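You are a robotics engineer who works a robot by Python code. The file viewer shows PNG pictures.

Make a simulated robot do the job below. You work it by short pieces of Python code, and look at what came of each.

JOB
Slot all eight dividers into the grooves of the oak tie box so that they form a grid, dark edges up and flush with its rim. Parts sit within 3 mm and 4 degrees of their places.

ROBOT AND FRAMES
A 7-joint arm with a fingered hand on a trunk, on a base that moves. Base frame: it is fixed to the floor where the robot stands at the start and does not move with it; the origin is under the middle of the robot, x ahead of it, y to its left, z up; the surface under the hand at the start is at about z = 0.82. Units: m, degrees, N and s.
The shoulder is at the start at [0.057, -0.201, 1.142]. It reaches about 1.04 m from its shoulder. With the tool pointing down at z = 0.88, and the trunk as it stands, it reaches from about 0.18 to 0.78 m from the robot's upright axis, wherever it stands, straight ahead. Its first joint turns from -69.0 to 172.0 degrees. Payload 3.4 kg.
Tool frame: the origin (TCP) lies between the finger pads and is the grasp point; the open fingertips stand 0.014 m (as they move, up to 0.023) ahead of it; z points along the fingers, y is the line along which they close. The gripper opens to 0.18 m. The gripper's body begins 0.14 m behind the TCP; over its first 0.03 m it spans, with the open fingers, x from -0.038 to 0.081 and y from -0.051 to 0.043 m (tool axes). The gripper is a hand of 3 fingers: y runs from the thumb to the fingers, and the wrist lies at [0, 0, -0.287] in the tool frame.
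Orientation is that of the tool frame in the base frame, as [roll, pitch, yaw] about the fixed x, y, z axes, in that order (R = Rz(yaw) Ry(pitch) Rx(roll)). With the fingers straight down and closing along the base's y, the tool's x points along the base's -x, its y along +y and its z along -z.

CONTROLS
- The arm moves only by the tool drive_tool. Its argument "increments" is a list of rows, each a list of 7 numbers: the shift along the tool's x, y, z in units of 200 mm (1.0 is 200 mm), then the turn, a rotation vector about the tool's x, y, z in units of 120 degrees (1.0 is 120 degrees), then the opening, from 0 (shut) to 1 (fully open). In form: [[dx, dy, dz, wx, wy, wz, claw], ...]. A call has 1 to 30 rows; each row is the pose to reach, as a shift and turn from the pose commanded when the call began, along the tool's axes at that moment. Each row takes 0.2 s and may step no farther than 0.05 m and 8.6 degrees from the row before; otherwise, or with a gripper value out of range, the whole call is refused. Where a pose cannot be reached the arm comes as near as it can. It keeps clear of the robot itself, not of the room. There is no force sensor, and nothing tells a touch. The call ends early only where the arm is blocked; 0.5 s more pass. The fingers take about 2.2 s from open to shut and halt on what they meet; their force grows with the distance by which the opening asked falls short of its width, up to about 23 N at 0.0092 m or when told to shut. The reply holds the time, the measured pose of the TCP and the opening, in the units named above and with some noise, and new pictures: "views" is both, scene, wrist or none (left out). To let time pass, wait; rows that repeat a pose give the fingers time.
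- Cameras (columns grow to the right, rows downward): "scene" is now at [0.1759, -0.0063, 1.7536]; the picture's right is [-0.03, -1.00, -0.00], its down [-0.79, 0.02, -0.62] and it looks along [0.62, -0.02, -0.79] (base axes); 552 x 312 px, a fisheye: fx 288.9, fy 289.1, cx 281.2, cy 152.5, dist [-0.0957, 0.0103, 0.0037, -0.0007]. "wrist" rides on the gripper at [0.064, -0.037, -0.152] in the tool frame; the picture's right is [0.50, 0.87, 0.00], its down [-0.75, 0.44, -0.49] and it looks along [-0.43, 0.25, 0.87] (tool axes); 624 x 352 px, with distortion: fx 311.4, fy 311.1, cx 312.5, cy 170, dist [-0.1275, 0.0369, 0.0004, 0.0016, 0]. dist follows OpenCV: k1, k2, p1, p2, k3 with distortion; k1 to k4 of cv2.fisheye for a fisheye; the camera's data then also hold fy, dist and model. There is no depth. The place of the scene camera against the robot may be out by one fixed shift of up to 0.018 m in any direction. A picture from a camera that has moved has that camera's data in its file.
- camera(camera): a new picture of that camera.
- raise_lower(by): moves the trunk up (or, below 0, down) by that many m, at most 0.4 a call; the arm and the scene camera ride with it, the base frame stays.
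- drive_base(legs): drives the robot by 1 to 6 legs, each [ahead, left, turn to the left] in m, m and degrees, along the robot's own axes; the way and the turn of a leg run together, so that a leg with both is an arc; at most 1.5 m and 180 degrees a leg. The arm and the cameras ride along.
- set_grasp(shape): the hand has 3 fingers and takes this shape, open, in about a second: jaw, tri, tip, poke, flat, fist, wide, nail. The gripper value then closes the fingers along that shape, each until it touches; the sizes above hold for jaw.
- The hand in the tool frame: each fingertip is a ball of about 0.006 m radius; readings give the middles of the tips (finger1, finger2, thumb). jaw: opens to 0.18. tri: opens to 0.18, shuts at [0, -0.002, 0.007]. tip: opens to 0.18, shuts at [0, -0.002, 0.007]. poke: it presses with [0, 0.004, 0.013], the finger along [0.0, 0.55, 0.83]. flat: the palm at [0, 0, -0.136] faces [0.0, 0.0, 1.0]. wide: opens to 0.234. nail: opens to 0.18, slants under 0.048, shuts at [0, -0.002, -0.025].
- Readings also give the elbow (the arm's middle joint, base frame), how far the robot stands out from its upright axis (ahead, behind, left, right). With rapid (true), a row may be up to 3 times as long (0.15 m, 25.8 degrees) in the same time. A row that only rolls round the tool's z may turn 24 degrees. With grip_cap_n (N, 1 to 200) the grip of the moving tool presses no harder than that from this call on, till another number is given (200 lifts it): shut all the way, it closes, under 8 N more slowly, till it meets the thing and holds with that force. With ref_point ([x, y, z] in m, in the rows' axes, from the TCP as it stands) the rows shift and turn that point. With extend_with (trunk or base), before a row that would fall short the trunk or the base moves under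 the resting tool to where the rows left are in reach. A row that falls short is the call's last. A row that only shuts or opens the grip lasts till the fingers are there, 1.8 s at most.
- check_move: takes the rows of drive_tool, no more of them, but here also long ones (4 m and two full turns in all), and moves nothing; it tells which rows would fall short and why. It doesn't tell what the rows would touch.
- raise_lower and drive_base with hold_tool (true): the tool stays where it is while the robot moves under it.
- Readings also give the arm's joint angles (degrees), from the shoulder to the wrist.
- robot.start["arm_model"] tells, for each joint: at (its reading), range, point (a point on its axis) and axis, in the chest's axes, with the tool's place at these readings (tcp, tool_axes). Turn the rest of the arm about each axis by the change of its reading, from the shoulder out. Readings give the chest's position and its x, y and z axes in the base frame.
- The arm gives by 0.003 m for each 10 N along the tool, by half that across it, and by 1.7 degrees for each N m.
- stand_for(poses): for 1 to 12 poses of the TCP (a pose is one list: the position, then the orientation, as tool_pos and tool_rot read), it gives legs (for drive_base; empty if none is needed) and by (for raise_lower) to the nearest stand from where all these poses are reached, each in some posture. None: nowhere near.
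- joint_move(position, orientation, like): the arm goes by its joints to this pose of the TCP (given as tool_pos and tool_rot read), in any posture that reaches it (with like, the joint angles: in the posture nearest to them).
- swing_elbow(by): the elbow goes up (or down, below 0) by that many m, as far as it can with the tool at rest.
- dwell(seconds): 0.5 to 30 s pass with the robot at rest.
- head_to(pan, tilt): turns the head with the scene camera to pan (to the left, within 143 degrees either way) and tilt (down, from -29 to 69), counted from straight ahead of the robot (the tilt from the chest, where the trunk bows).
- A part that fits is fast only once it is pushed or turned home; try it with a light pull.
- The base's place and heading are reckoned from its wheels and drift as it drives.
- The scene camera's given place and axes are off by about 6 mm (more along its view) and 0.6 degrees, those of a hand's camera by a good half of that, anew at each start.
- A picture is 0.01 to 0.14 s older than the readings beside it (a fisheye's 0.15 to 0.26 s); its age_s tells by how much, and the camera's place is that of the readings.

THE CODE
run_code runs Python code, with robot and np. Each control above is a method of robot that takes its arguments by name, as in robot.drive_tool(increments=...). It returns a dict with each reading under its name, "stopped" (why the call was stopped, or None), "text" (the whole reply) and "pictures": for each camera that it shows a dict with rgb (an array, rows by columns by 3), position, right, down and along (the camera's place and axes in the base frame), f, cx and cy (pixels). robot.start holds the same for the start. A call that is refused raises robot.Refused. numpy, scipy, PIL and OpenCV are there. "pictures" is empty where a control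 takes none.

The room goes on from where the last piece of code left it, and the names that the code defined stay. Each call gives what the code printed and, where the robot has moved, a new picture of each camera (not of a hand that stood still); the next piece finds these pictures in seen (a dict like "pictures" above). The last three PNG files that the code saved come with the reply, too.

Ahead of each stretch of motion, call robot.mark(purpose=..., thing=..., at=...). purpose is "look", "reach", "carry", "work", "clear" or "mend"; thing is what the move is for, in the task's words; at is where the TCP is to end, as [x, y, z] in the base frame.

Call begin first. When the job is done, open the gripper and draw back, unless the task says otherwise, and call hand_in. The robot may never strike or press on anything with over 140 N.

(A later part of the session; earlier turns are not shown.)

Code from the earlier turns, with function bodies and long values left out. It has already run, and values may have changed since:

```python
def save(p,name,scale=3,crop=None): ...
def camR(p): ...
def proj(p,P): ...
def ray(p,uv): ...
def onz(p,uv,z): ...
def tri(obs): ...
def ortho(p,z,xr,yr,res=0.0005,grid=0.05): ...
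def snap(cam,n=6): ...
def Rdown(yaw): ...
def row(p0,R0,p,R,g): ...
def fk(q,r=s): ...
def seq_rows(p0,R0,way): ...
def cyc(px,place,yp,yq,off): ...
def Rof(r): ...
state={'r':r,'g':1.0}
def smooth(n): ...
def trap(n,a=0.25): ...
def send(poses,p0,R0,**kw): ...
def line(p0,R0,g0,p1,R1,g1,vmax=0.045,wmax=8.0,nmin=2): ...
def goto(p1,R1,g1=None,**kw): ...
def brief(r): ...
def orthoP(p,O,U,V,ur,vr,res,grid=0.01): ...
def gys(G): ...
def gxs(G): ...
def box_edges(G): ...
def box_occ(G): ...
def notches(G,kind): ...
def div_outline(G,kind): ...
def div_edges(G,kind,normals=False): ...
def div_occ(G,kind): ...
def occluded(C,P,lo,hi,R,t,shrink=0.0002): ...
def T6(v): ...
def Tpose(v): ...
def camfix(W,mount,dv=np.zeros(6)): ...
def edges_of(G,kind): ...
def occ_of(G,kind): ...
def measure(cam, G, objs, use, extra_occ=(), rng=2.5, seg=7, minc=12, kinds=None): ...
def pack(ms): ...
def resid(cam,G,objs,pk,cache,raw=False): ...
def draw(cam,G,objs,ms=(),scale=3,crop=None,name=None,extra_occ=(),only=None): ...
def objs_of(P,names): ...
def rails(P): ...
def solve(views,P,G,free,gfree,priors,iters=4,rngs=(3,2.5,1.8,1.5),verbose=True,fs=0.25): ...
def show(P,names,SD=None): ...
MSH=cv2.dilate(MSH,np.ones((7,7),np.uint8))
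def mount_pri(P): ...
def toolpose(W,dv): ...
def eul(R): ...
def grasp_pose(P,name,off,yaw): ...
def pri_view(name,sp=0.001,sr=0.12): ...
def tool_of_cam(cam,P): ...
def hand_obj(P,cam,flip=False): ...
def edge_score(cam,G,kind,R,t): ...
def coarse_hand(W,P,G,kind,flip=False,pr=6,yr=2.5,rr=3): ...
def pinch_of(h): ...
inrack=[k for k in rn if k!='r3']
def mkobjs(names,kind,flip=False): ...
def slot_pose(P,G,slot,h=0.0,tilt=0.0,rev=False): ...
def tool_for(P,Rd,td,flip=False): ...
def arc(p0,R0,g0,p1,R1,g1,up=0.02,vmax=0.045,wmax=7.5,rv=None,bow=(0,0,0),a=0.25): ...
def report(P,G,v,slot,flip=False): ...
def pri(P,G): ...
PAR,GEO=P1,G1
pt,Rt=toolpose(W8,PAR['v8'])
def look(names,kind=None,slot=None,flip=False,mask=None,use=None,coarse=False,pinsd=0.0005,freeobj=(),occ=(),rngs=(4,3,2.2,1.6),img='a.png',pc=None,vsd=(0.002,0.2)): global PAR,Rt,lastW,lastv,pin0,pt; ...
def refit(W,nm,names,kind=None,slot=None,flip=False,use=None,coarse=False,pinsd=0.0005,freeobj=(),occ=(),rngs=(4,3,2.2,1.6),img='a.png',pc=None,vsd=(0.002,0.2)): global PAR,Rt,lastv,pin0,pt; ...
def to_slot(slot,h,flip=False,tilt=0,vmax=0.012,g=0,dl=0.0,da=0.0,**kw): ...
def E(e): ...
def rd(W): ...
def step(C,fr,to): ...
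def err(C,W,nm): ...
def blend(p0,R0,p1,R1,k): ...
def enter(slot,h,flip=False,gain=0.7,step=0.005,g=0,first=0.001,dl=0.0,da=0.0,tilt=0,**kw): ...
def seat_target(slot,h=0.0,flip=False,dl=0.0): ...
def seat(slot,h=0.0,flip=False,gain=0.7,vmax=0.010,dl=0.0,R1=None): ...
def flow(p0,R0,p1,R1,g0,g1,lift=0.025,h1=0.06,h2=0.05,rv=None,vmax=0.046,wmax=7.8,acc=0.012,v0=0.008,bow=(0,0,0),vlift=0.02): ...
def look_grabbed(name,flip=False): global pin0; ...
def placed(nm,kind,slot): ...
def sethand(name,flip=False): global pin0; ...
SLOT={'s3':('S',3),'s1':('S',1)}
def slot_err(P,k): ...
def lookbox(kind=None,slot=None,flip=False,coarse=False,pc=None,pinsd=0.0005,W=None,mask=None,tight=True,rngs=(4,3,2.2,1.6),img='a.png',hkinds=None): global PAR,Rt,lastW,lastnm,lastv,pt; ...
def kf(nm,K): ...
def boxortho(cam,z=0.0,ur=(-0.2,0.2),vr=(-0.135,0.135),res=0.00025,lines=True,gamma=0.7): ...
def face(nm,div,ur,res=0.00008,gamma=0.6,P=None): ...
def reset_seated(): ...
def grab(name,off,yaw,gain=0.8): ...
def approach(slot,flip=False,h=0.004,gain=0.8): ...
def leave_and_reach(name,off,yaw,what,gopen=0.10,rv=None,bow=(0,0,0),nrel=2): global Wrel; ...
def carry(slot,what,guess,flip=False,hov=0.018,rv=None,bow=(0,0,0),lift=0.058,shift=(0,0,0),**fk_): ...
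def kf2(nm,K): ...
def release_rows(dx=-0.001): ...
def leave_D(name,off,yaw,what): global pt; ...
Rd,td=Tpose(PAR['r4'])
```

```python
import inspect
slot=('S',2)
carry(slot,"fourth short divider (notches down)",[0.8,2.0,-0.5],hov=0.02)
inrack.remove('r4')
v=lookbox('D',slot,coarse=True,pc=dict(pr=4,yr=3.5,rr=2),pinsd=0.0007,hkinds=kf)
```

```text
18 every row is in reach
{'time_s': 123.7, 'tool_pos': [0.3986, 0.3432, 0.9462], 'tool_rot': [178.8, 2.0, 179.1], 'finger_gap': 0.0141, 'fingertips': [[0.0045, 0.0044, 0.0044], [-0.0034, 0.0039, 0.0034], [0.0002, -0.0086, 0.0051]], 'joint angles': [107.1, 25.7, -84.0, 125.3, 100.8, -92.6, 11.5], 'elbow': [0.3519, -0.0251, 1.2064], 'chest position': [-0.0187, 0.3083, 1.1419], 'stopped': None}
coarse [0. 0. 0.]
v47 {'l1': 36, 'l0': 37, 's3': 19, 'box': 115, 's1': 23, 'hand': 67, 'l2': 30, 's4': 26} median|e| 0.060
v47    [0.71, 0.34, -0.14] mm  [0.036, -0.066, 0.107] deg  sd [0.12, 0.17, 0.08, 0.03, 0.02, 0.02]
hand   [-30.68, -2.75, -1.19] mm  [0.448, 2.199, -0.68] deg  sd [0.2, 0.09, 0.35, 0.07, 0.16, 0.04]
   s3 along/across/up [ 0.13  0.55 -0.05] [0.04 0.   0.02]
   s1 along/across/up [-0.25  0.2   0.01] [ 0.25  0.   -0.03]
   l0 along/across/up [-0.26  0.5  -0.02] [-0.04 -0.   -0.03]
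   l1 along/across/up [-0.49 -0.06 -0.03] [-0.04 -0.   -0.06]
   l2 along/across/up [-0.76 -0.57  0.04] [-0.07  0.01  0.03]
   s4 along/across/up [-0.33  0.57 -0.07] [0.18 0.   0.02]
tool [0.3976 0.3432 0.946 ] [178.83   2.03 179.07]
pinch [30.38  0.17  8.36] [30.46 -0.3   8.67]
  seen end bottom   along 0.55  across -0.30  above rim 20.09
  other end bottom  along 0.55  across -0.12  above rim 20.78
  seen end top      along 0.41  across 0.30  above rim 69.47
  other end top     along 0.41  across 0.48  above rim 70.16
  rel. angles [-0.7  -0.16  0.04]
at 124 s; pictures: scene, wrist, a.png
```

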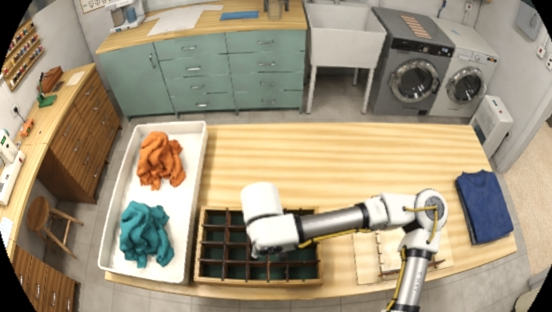

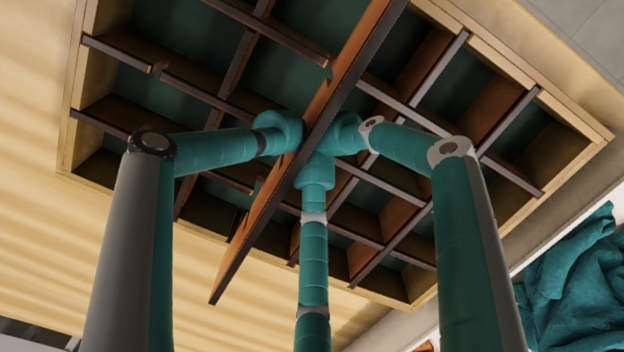

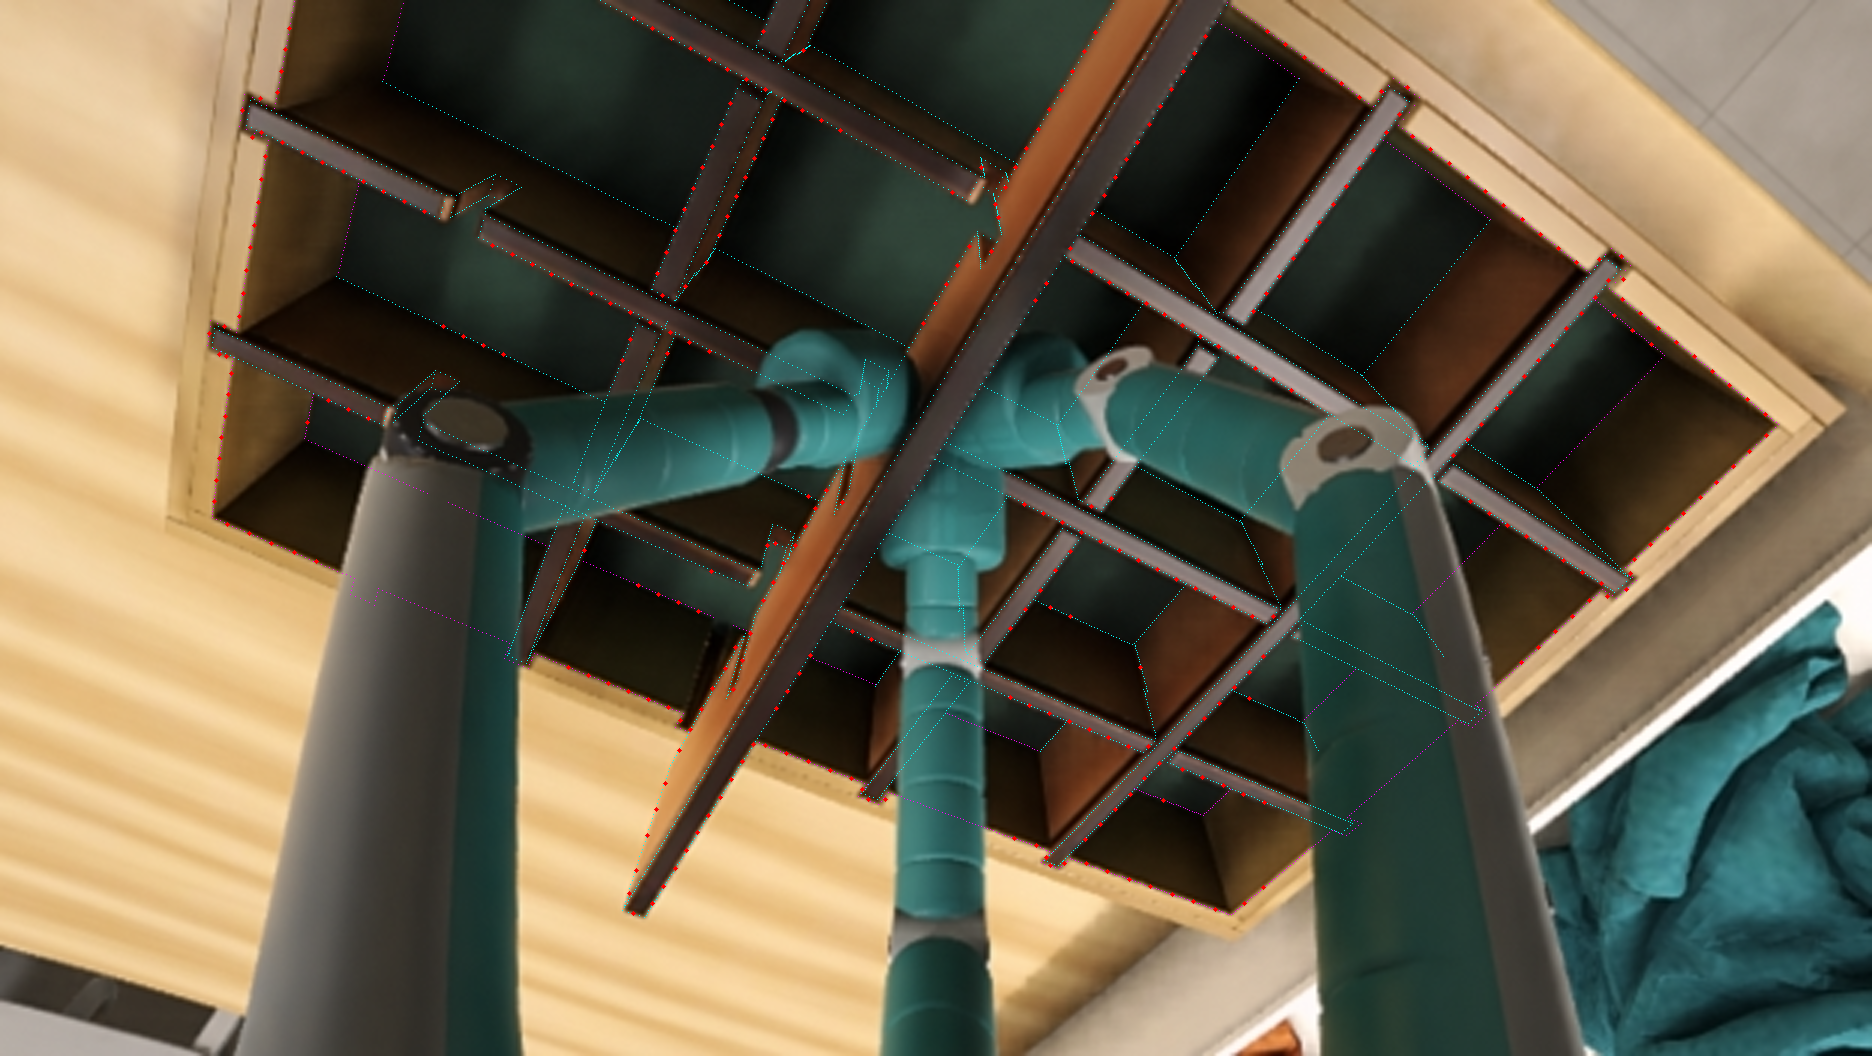

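```python
pin0=pinch_of(PAR['hand']); approach(slot,gain=0.9)
v=lookbox('D',slot,hkinds=kf,rngs=(3.5,2.5,1.8,1.6))
```

```text
{'time_s': 124.7, 'tool_pos': [0.3997, 0.343, 0.9289], 'tool_rot': [179.2, 2.5, 179.0], 'finger_gap': 0.0141, 'fingertips': [[0.0045, 0.0044, 0.0044], [-0.0034, 0.0039, 0.0034], [0.0002, -0.0086, 0.0051]], 'joint angles': [105.9, 25.4, -85.5, 125.8, 98.4, -92.1, 11.9], 'elbow': [0.3576, -0.0237, 1.195], 'chest position': [-0.0186, 0.3083, 1.1419], 'stopped': None}
v48 {'l1': 35, 'l0': 36, 's3': 22, 'box': 122, 's1': 24, 'hand': 67, 'l2': 34, 's4': 29} median|e| 0.065
v48    [0.02, -0.71, 0.43] mm  [0.071, -0.013, -0.048] deg  sd [0.1, 0.15, 0.07, 0.02, 0.02, 0.01]
hand   [-30.6, -2.74, -1.05] mm  [0.413, 2.135, -0.698] deg  sd [0.19, 0.07, 0.27, 0.06, 0.13, 0.03]
   s3 along/across/up [ 0.07  0.54 -0.05] [0.04 0.   0.03]
   s1 along/across/up [-0.26  0.18  0.01] [ 0.23  0.   -0.03]
   l0 along/across/up [-0.13  0.48 -0.02] [ 0.   -0.   -0.03]
   l1 along/across/up [-0.11 -0.05 -0.  ] [-0.01 -0.   -0.05]
   l2 along/across/up [-0.61 -0.75  0.07] [0.23 0.01 0.05]
   s4 along/across/up [-0.47  0.49 -0.06] [0.17 0.01 0.04]
tool [0.3989 0.3433 0.9298] [179.29   2.41 179.1 ]
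pinch [30.32  0.17  8.18] [30.38  0.17  8.36]
  seen end bottom   along -1.03  across -0.06  above rim 4.99
  other end bottom  along -1.03  across 0.22  above rim 3.71
  seen end top      along -0.78  across 0.17  above rim 54.37
  other end top     along -0.78  across 0.45  above rim 53.10
  rel. angles [-0.27  0.29  0.06]
at 125 s; pictures: scene, wrist, a.png
```

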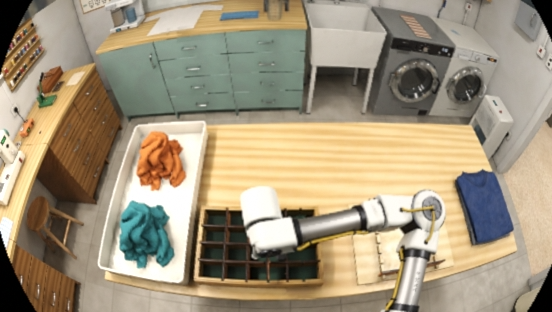

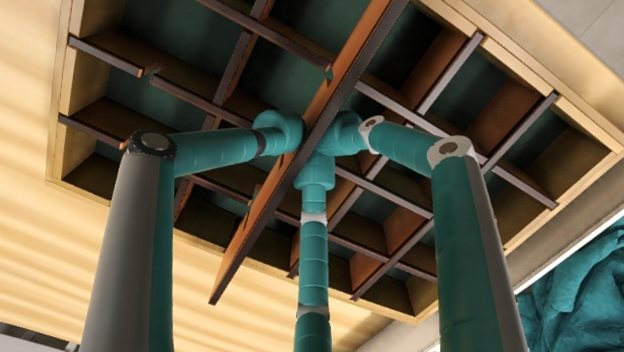

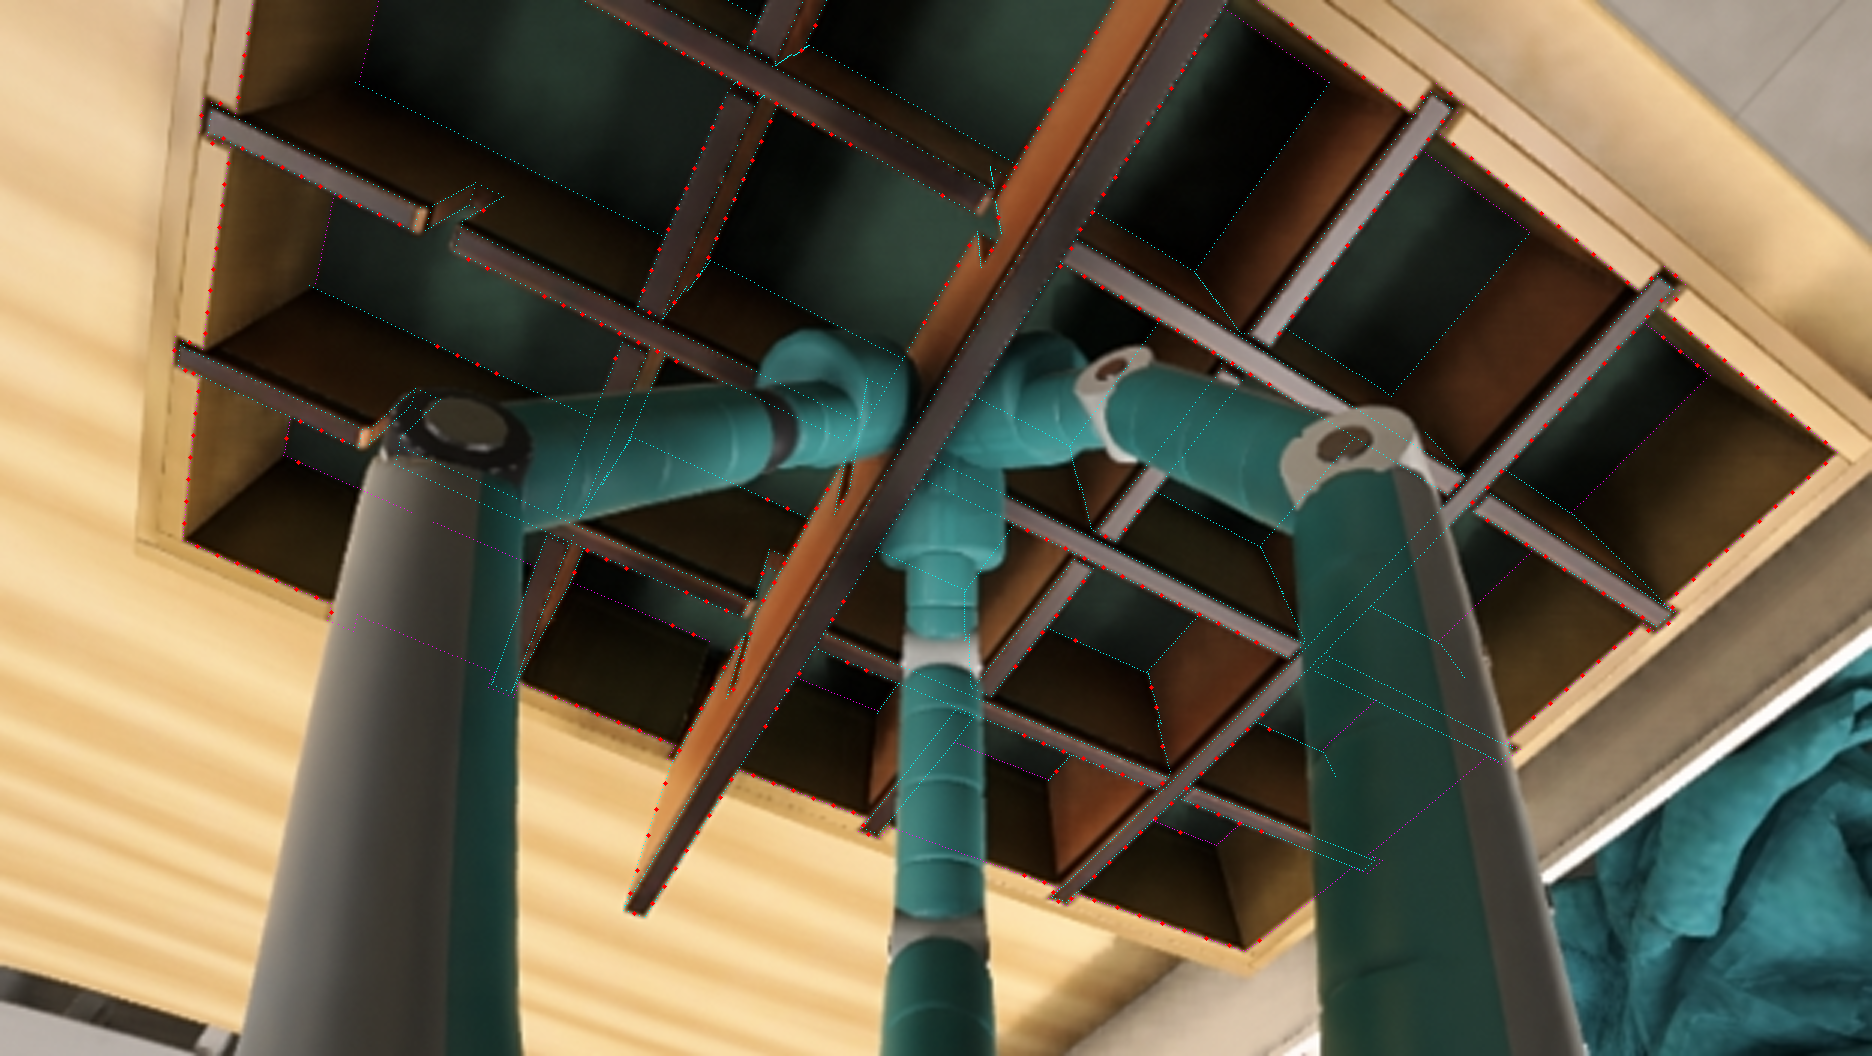

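```python
enter(slot,GEO['H']-0.018,step=0.006,gain=0.6,first=0.001)
v=lookbox('D',slot,coarse=True,pc=dict(pr=4,yr=0.75,rr=2),rngs=(3,2.2,1.8,1.6),hkinds=kf)
```

```text
{'time_s': 126.3, 'tool_pos': [0.3992, 0.3428, 0.9097], 'tool_rot': [179.7, 2.3, 179.1], 'finger_gap': 0.0141, 'fingertips': [[0.0045, 0.0044, 0.0044], [-0.0034, 0.0039, 0.0034], [0.0002, -0.0086, 0.0051]], 'joint angles': [104.1, 25.2, -87.3, 126.3, 95.8, -91.3, 12.4], 'elbow': [0.3558, -0.0233, 1.1826], 'chest position': [-0.0187, 0.3085, 1.1419], 'stopped': None}
coarse [0.   1.   0.25]
v49 {'l1': 35, 'l0': 38, 's3': 34, 'box': 126, 's1': 25, 'hand': 59, 'l2': 37, 's4': 32} median|e| 0.067
v49    [-1.05, 0.21, 0.36] mm  [0.112, 0.042, 0.031] deg  sd [0.08, 0.13, 0.06, 0.02, 0.02, 0.01]
hand   [-30.8, -2.83, -0.42] mm  [0.41, 3.436, -0.521] deg  sd [0.26, 0.08, 0.27, 0.07, 0.14, 0.03]
   s3 along/across/up [ 0.12  0.58 -0.06] [-0.2   0.    0.05]
   s1 along/across/up [-0.13  0.21  0.01] [ 0.25  0.   -0.02]
   l0 along/across/up [1.61 0.44 0.05] [ 0.01 -0.01 -0.02]
   l1 along/across/up [-0.07 -0.06 -0.01] [ 0.02 -0.01 -0.06]
   l2 along/across/up [-0.48 -0.84  0.12] [0.36 0.01 0.01]
   s4 along/across/up [-0.6   0.39 -0.04] [0.27 0.01 0.03]
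tool [0.3982 0.3436 0.9083] [179.68   2.35 179.1 ]
pinch [30.36  0.17  8.25] [30.38  0.17  8.36]
  seen end bottom   along 0.58  across 0.42  above rim -20.19
  other end bottom  along 0.53  across -0.09  above rim -15.36
  seen end top      along -0.35  across 0.33  above rim 29.19
  other end top     along -0.40  across -0.19  above rim 34.01
  rel. angles [ 0.11 -1.08 -0.12]
at 126 s; pictures: scene, wrist, a.png
```

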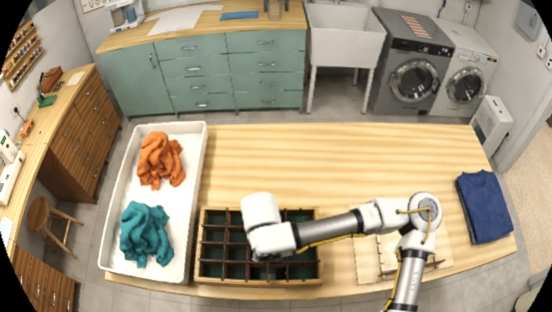

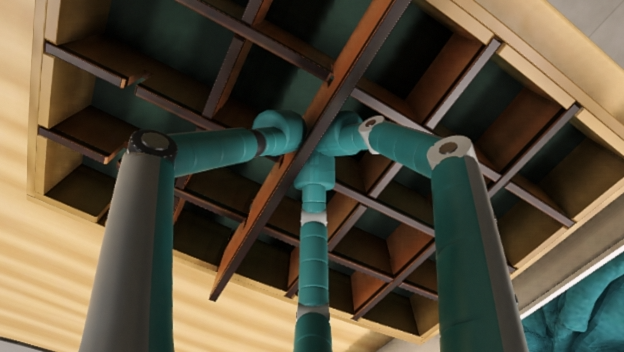

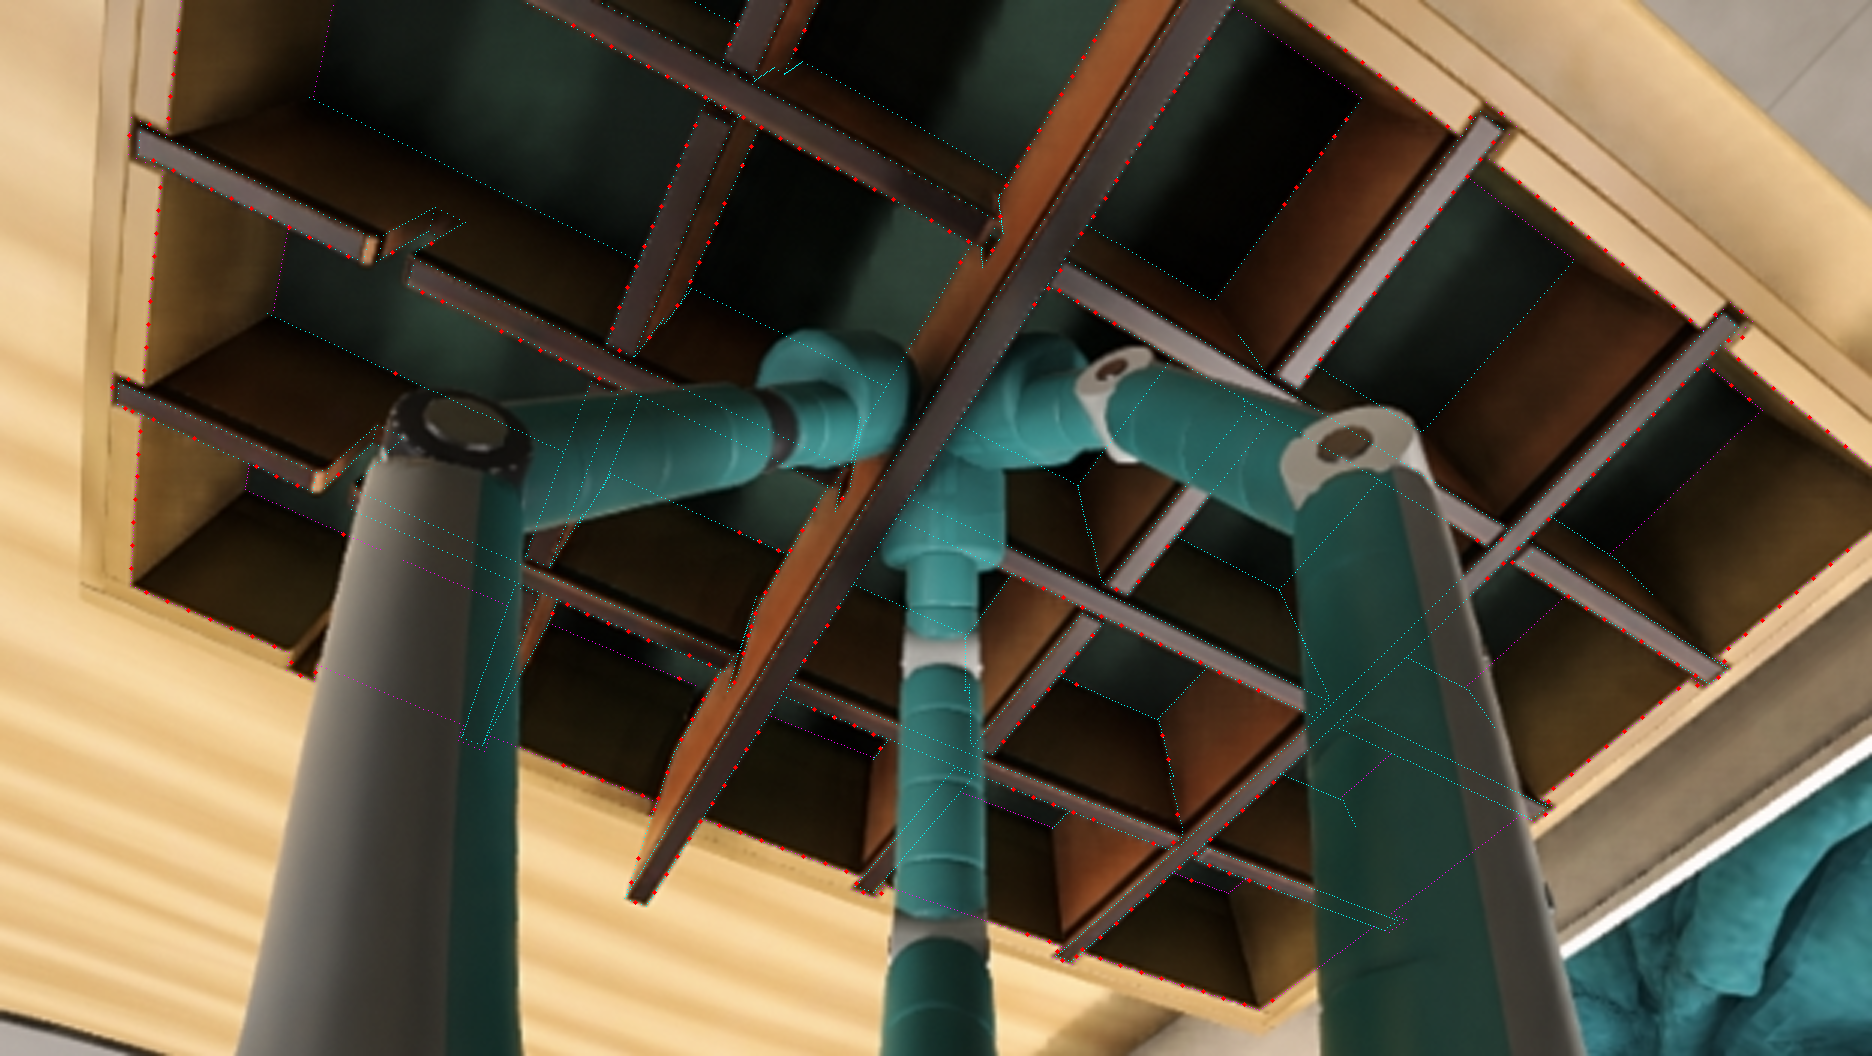

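```python
enter(slot,0.010,step=0.005,gain=0.8,first=0.001)
v=lookbox('D',slot,coarse=True,pc=dict(pr=4,yr=0.75,rr=2),rngs=(3,2.2,1.8,1.6),hkinds=kf)
```

```text
{'time_s': 128.3, 'tool_pos': [0.3984, 0.3423, 0.8848], 'tool_rot': [179.4, 3.2, 179.2], 'finger_gap': 0.014, 'fingertips': [[0.0045, 0.0044, 0.0044], [-0.0034, 0.0039, 0.0034], [0.0001, -0.0097, 0.0037]], 'joint angles': [101.7, 25.5, -90.1, 127.4, 91.3, -89.4, 13.0], 'elbow': [0.3588, -0.024, 1.172], 'chest position': [-0.0211, 0.3093, 1.1455], 'stopped': None}
coarse [ 0.   -1.   -0.25]
v50 {'l1': 41, 'l0': 40, 's3': 29, 'box': 116, 's1': 18, 'hand': 42, 'l2': 42, 's4': 34} median|e| 0.071
v50    [1.21, 0.44, 0.11] mm  [-0.012, 0.007, -0.092] deg  sd [0.07, 0.13, 0.06, 0.02, 0.02, 0.02]
hand   [-30.81, -2.59, -1.24] mm  [0.419, 2.353, -0.603] deg  sd [0.35, 0.08, 0.28, 0.15, 0.16, 0.04]
   s3 along/across/up [-0.02  0.46 -0.05] [0.04 0.01 0.08]
   s1 along/across/up [0.06 0.15 0.  ] [ 0.25  0.   -0.05]
   l0 along/across/up [1.66 0.41 0.05] [ 0.   -0.01 -0.01]
   l1 along/across/up [-0.08 -0.15  0.  ] [ 0.13 -0.01 -0.07]
   l2 along/across/up [-0.55 -0.69  0.11] [ 0.16  0.01 -0.03]
   s4 along/across/up [-0.71  0.18 -0.  ] [ 0.26  0.   -0.02]
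tool [0.3977 0.3432 0.8857] [179.54   3.1  179.09]
pinch [ 3.049e+01 -2.000e-02  8.500e+00] [30.38  0.17  8.36]
  seen end bottom   along -0.44  across 0.31  above rim -37.54
  other end bottom  along -0.46  across 0.11  above rim -40.88
  seen end top      along 0.20  across 0.31  above rim 11.84
  other end top     along 0.18  across 0.11  above rim 8.50
  rel. angles [-0.    0.75 -0.05]
at 128 s; pictures: scene, wrist, a.png
```

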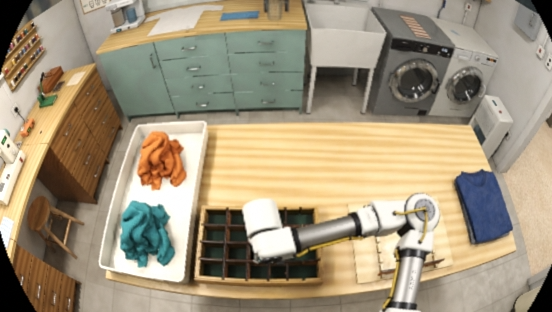

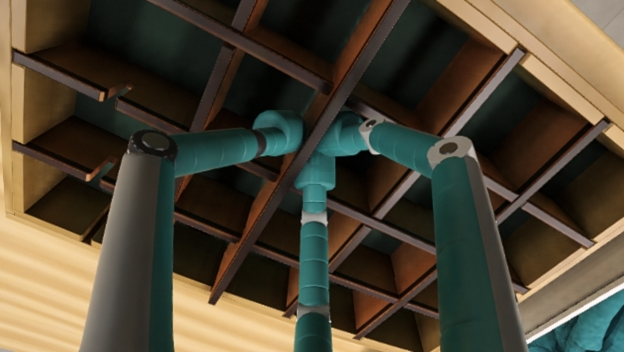

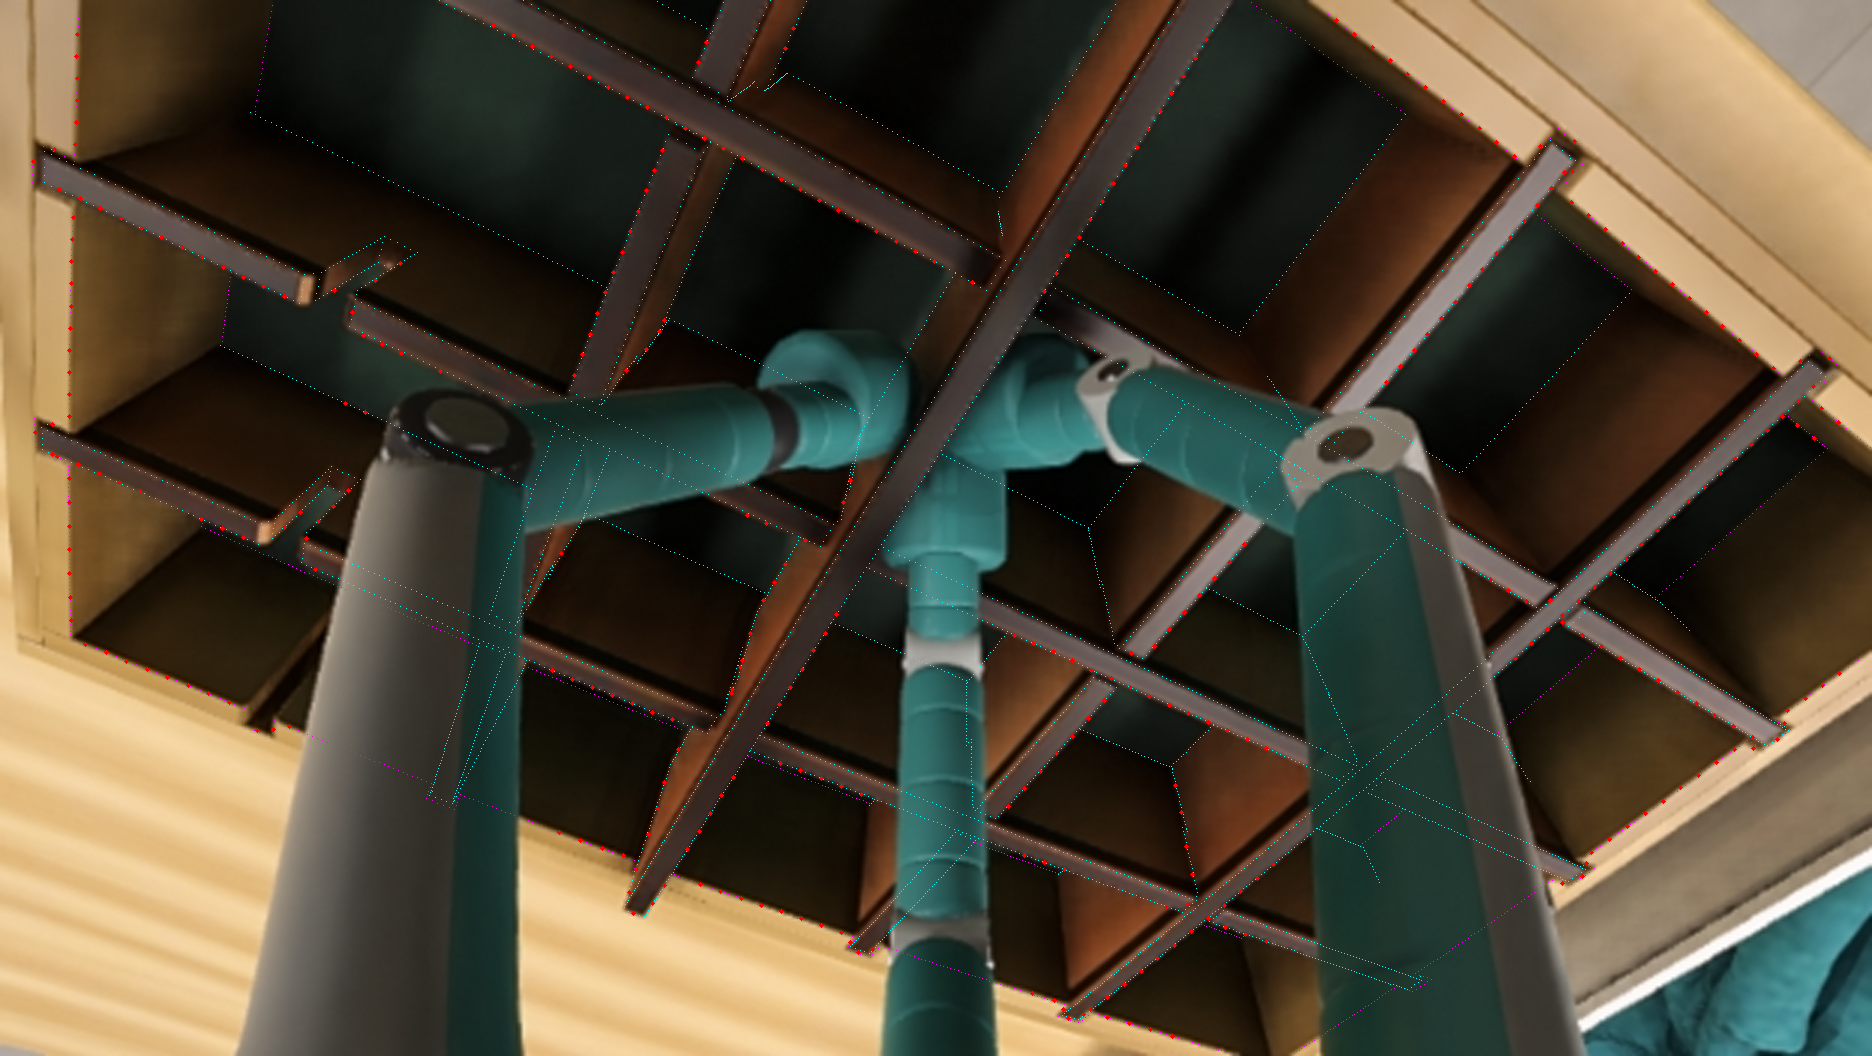

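```python
p1,R1=tool_for(PAR,*slot_pose(PAR,GEO,slot,0.0005),False)
_,Rb=blend(pt,Rt,p1,R1,0.6)
seat(slot,0.0005,gain=0.5,vmax=0.007,R1=Rb)
v=lookbox('D',slot,hkinds=kf2,rngs=(3,2.2,1.8,1.6))
```

```text
move [ 0.   0.1 -9.3]
{'time_s': 129.3, 'tool_pos': [0.3981, 0.3436, 0.876], 'tool_rot': [179.4, 2.6, 179.2], 'finger_gap': 0.0141, 'fingertips': [[0.0045, 0.0044, 0.0044], [-0.0034, 0.0039, 0.0034], [-0.0013, -0.008, 0.0043]], 'joint angles': [100.8, 25.7, -90.6, 127.2, 90.5, -88.9, 12.6], 'elbow': [0.356, -0.027, 1.1661], 'chest position': [-0.0212, 0.3097, 1.1455], 'stopped': None}
v51 {'l1': 45, 'l0': 43, 's3': 30, 'box': 124, 's1': 21, 'hand': 37, 'l2': 47, 's4': 33} median|e| 0.076
v51    [-0.05, 0.79, -0.76] mm  [-0.087, -0.032, -0.014] deg  sd [0.06, 0.13, 0.06, 0.02, 0.02, 0.02]
hand   [-30.62, -2.29, -1.6] mm  [0.525, 1.683, -0.47] deg  sd [0.38, 0.1, 0.39, 0.31, 0.55, 0.14]
   s3 along/across/up [ 0.06  0.38 -0.04] [0.04 0.01 0.1 ]
   s1 along/across/up [0.   0.08 0.  ] [ 0.32  0.   -0.04]
   l0 along/across/up [-0.03  0.42 -0.02] [ 0.02 -0.   -0.02]
   l1 along/across/up [-0.12 -0.06 -0.05] [ 0.   -0.01 -0.08]
   l2 along/across/up [-0.52 -0.65  0.14] [ 0.4   0.   -0.08]
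   s4 along/across/up [-0.76  0.1   0.01] [0.27 0.   0.01]
tool [0.3977 0.3429 0.8769] [179.4    2.62 179.13]
pinch [30.39 -0.38  8.5 ] [30.38  0.17  8.36]
  seen end bottom   along -0.40  across 0.49  above rim -45.79
  other end bottom  along -0.44  across -0.16  above rim -49.98
  seen end top      along 0.40  across 0.53  above rim 3.58
  other end top     along 0.37  across -0.12  above rim -0.60
  rel. angles [-0.05  0.94 -0.14]
at 129 s; pictures: scene, wrist, a.png
```

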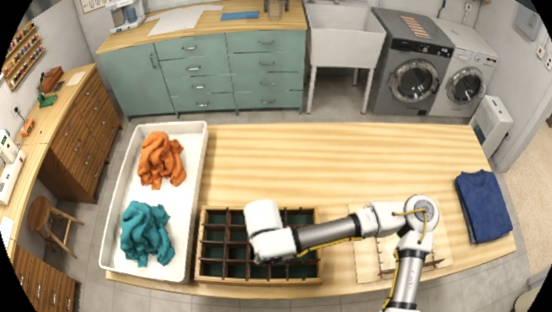

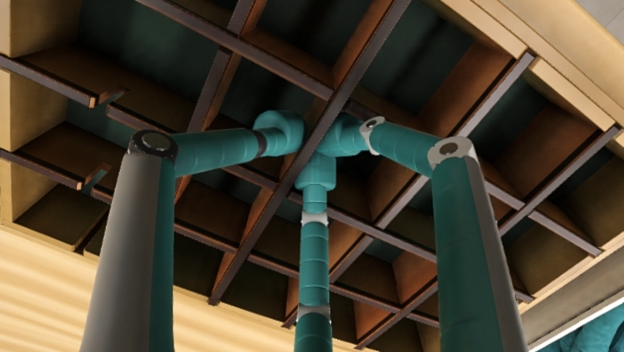

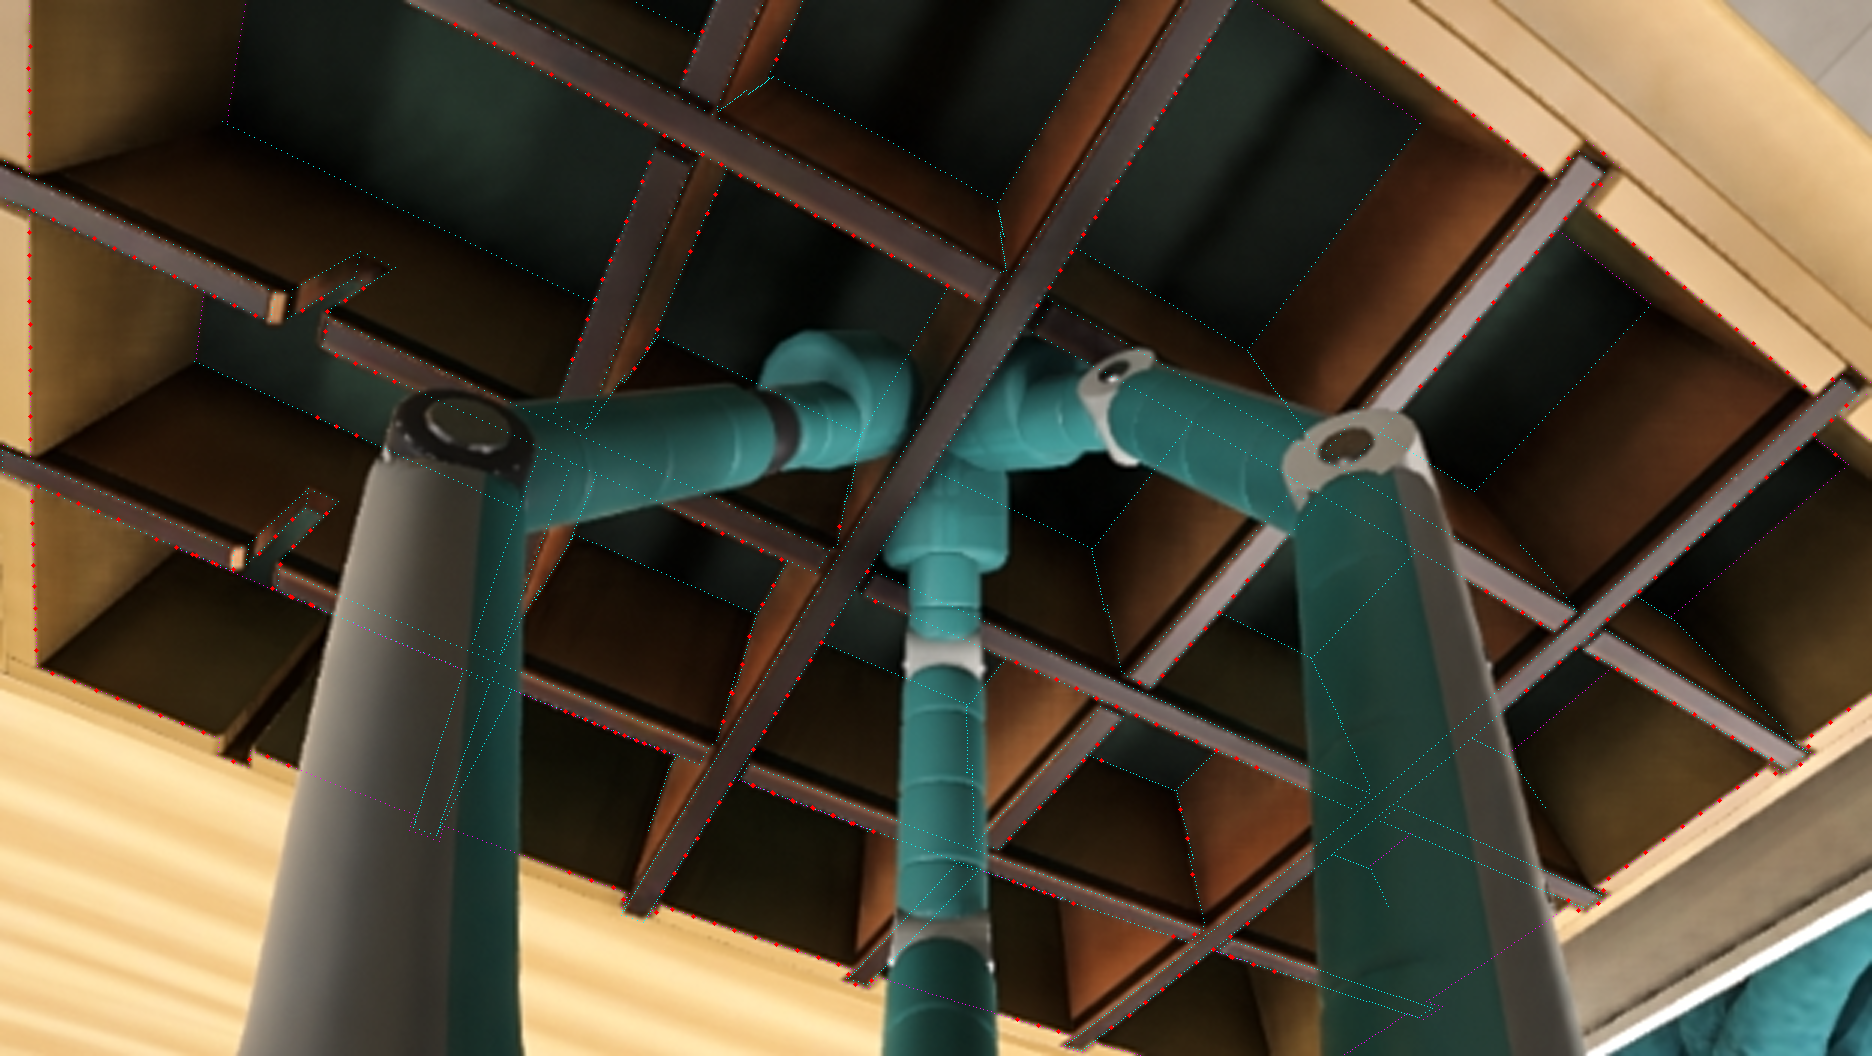

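```python
placed('s2','D',('S',2)); SLOT['s2']=('S',2)
robot.mark(purpose="clear",thing="divider just seated",at=[float(x) for x in pt+[0,0,0.03]])
r=robot.drive_tool(increments=[[0,0,0,0,0,0,0.10]]*2);state['r']=r;state['g']=0.10;print('released',r['finger_gap'],r['fingertips'])
Wrel,_=snap('wrist',3);save(Wrel,'b.png',3)
```

```text
released 0.0171 [[0.0058, 0.0077, 0.005], [-0.0055, 0.0078, 0.0054], [0.0009, -0.01, 0.0053]]
at 130 s; pictures: scene, wrist, b.png
```

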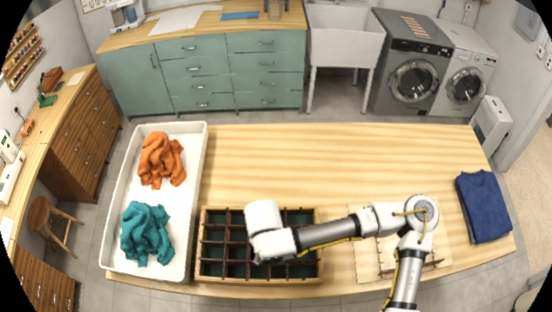

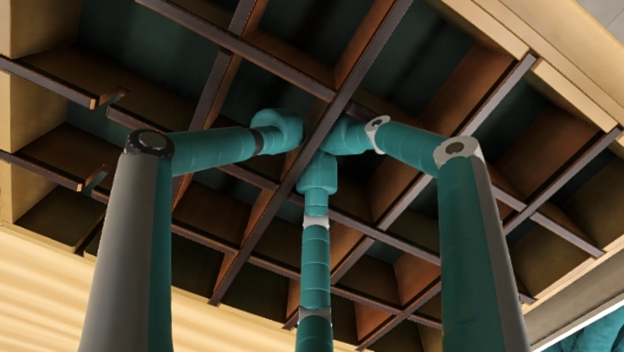

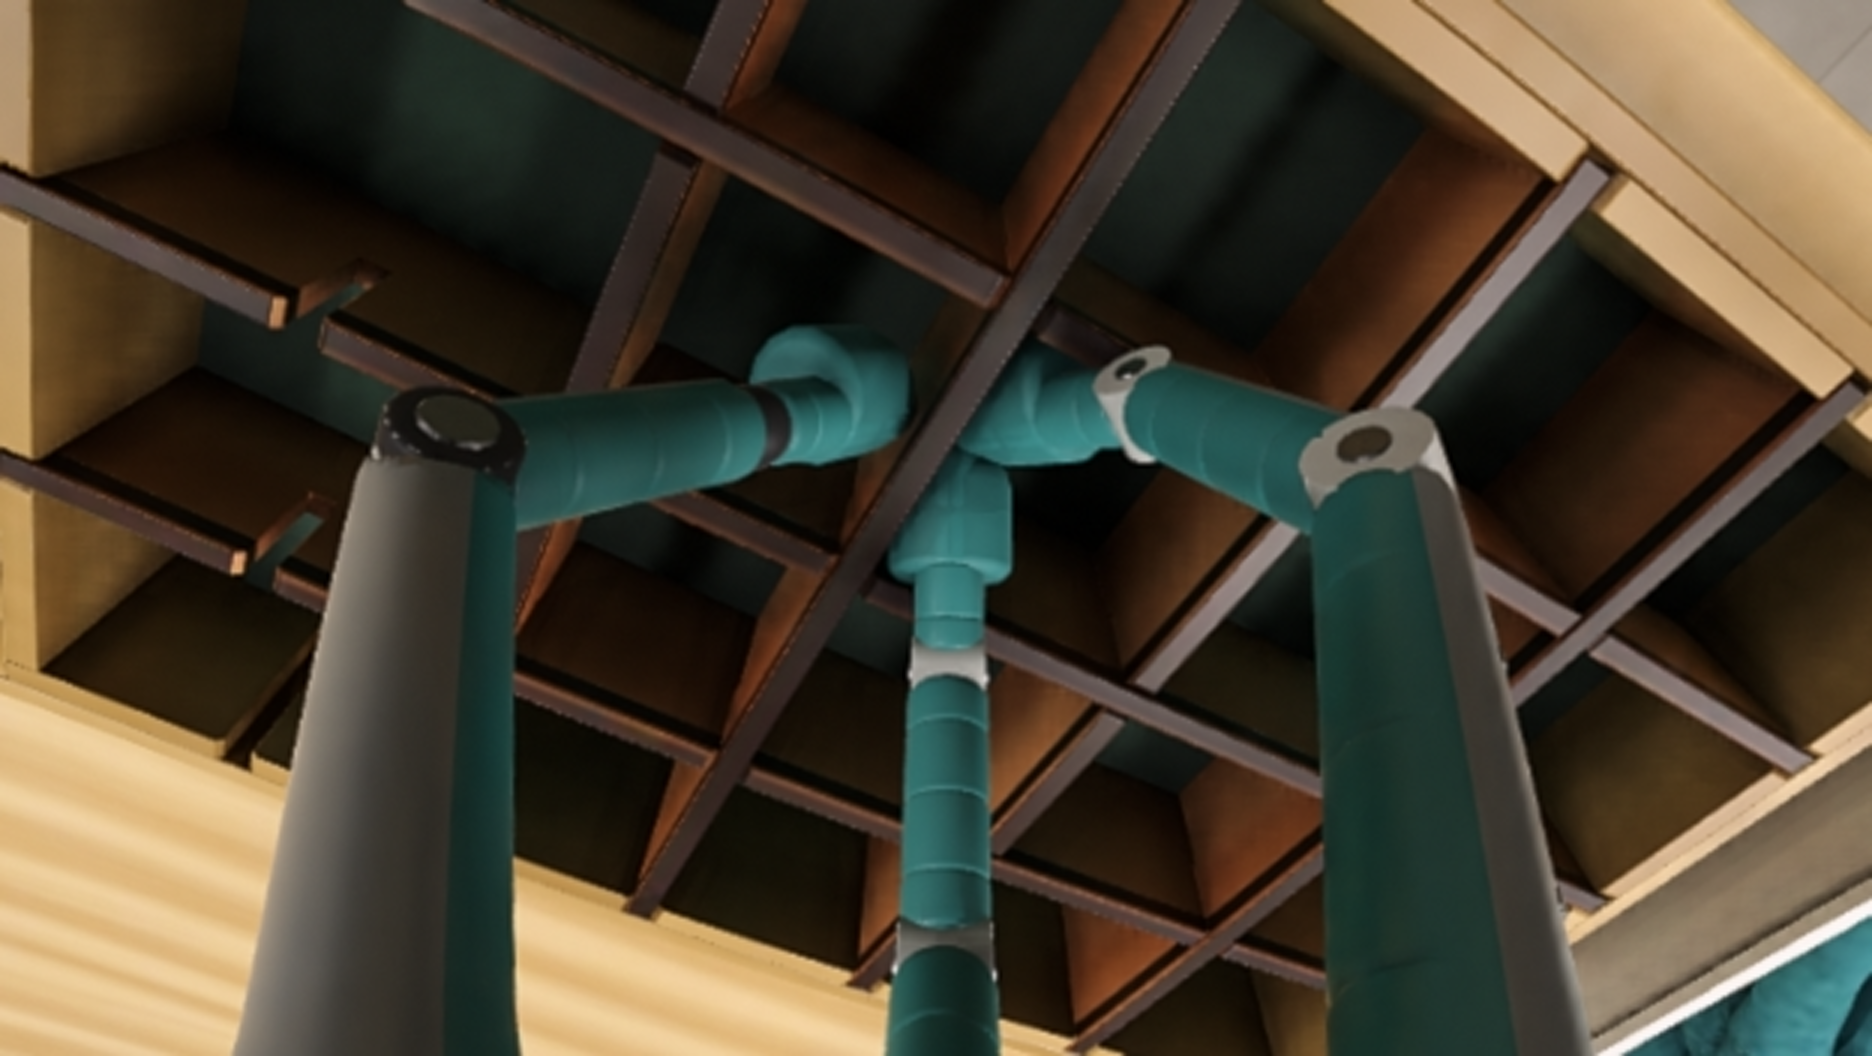

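```python
leave_and_reach('r0',0.0298,90.12,"fifth short divider (notches down)",gopen=0.10,nrel=0)
v=look(inrack,mask=MSH,occ=rails(PAR))
```

```text
16 every row is in reach
{'time_s': 135.2, 'tool_pos': [0.3083, -0.1169, 0.9088], 'tool_rot': [179.9, -0.1, 90.2], 'finger_gap': 0.0256, 'fingertips': [[0.016, 0.0094, 0.0068], [-0.016, 0.0089, 0.0072], [0.0, -0.0193, 0.0065]], 'joint angles': [108.1, 97.3, -89.7, 138.9, 97.5, -98.7, 42.2], 'elbow': [-0.0199, -0.2741, 1.1382], 'chest position': [-0.0223, 0.3038, 1.1464], 'stopped': None}
v52 {'r0': 59} median|e| 0.088
v52    [1.23, 0.16, -0.66] mm  [0.011, -0.141, 0.014] deg  sd [0.39, 1.07, 0.86, 0.12, 0.08, 0.03]
tool [ 0.3093 -0.1169  0.9082] [-1.7999e+02 -3.0000e-02  9.0140e+01]
at 135 s; pictures: scene, wrist, a.png
```

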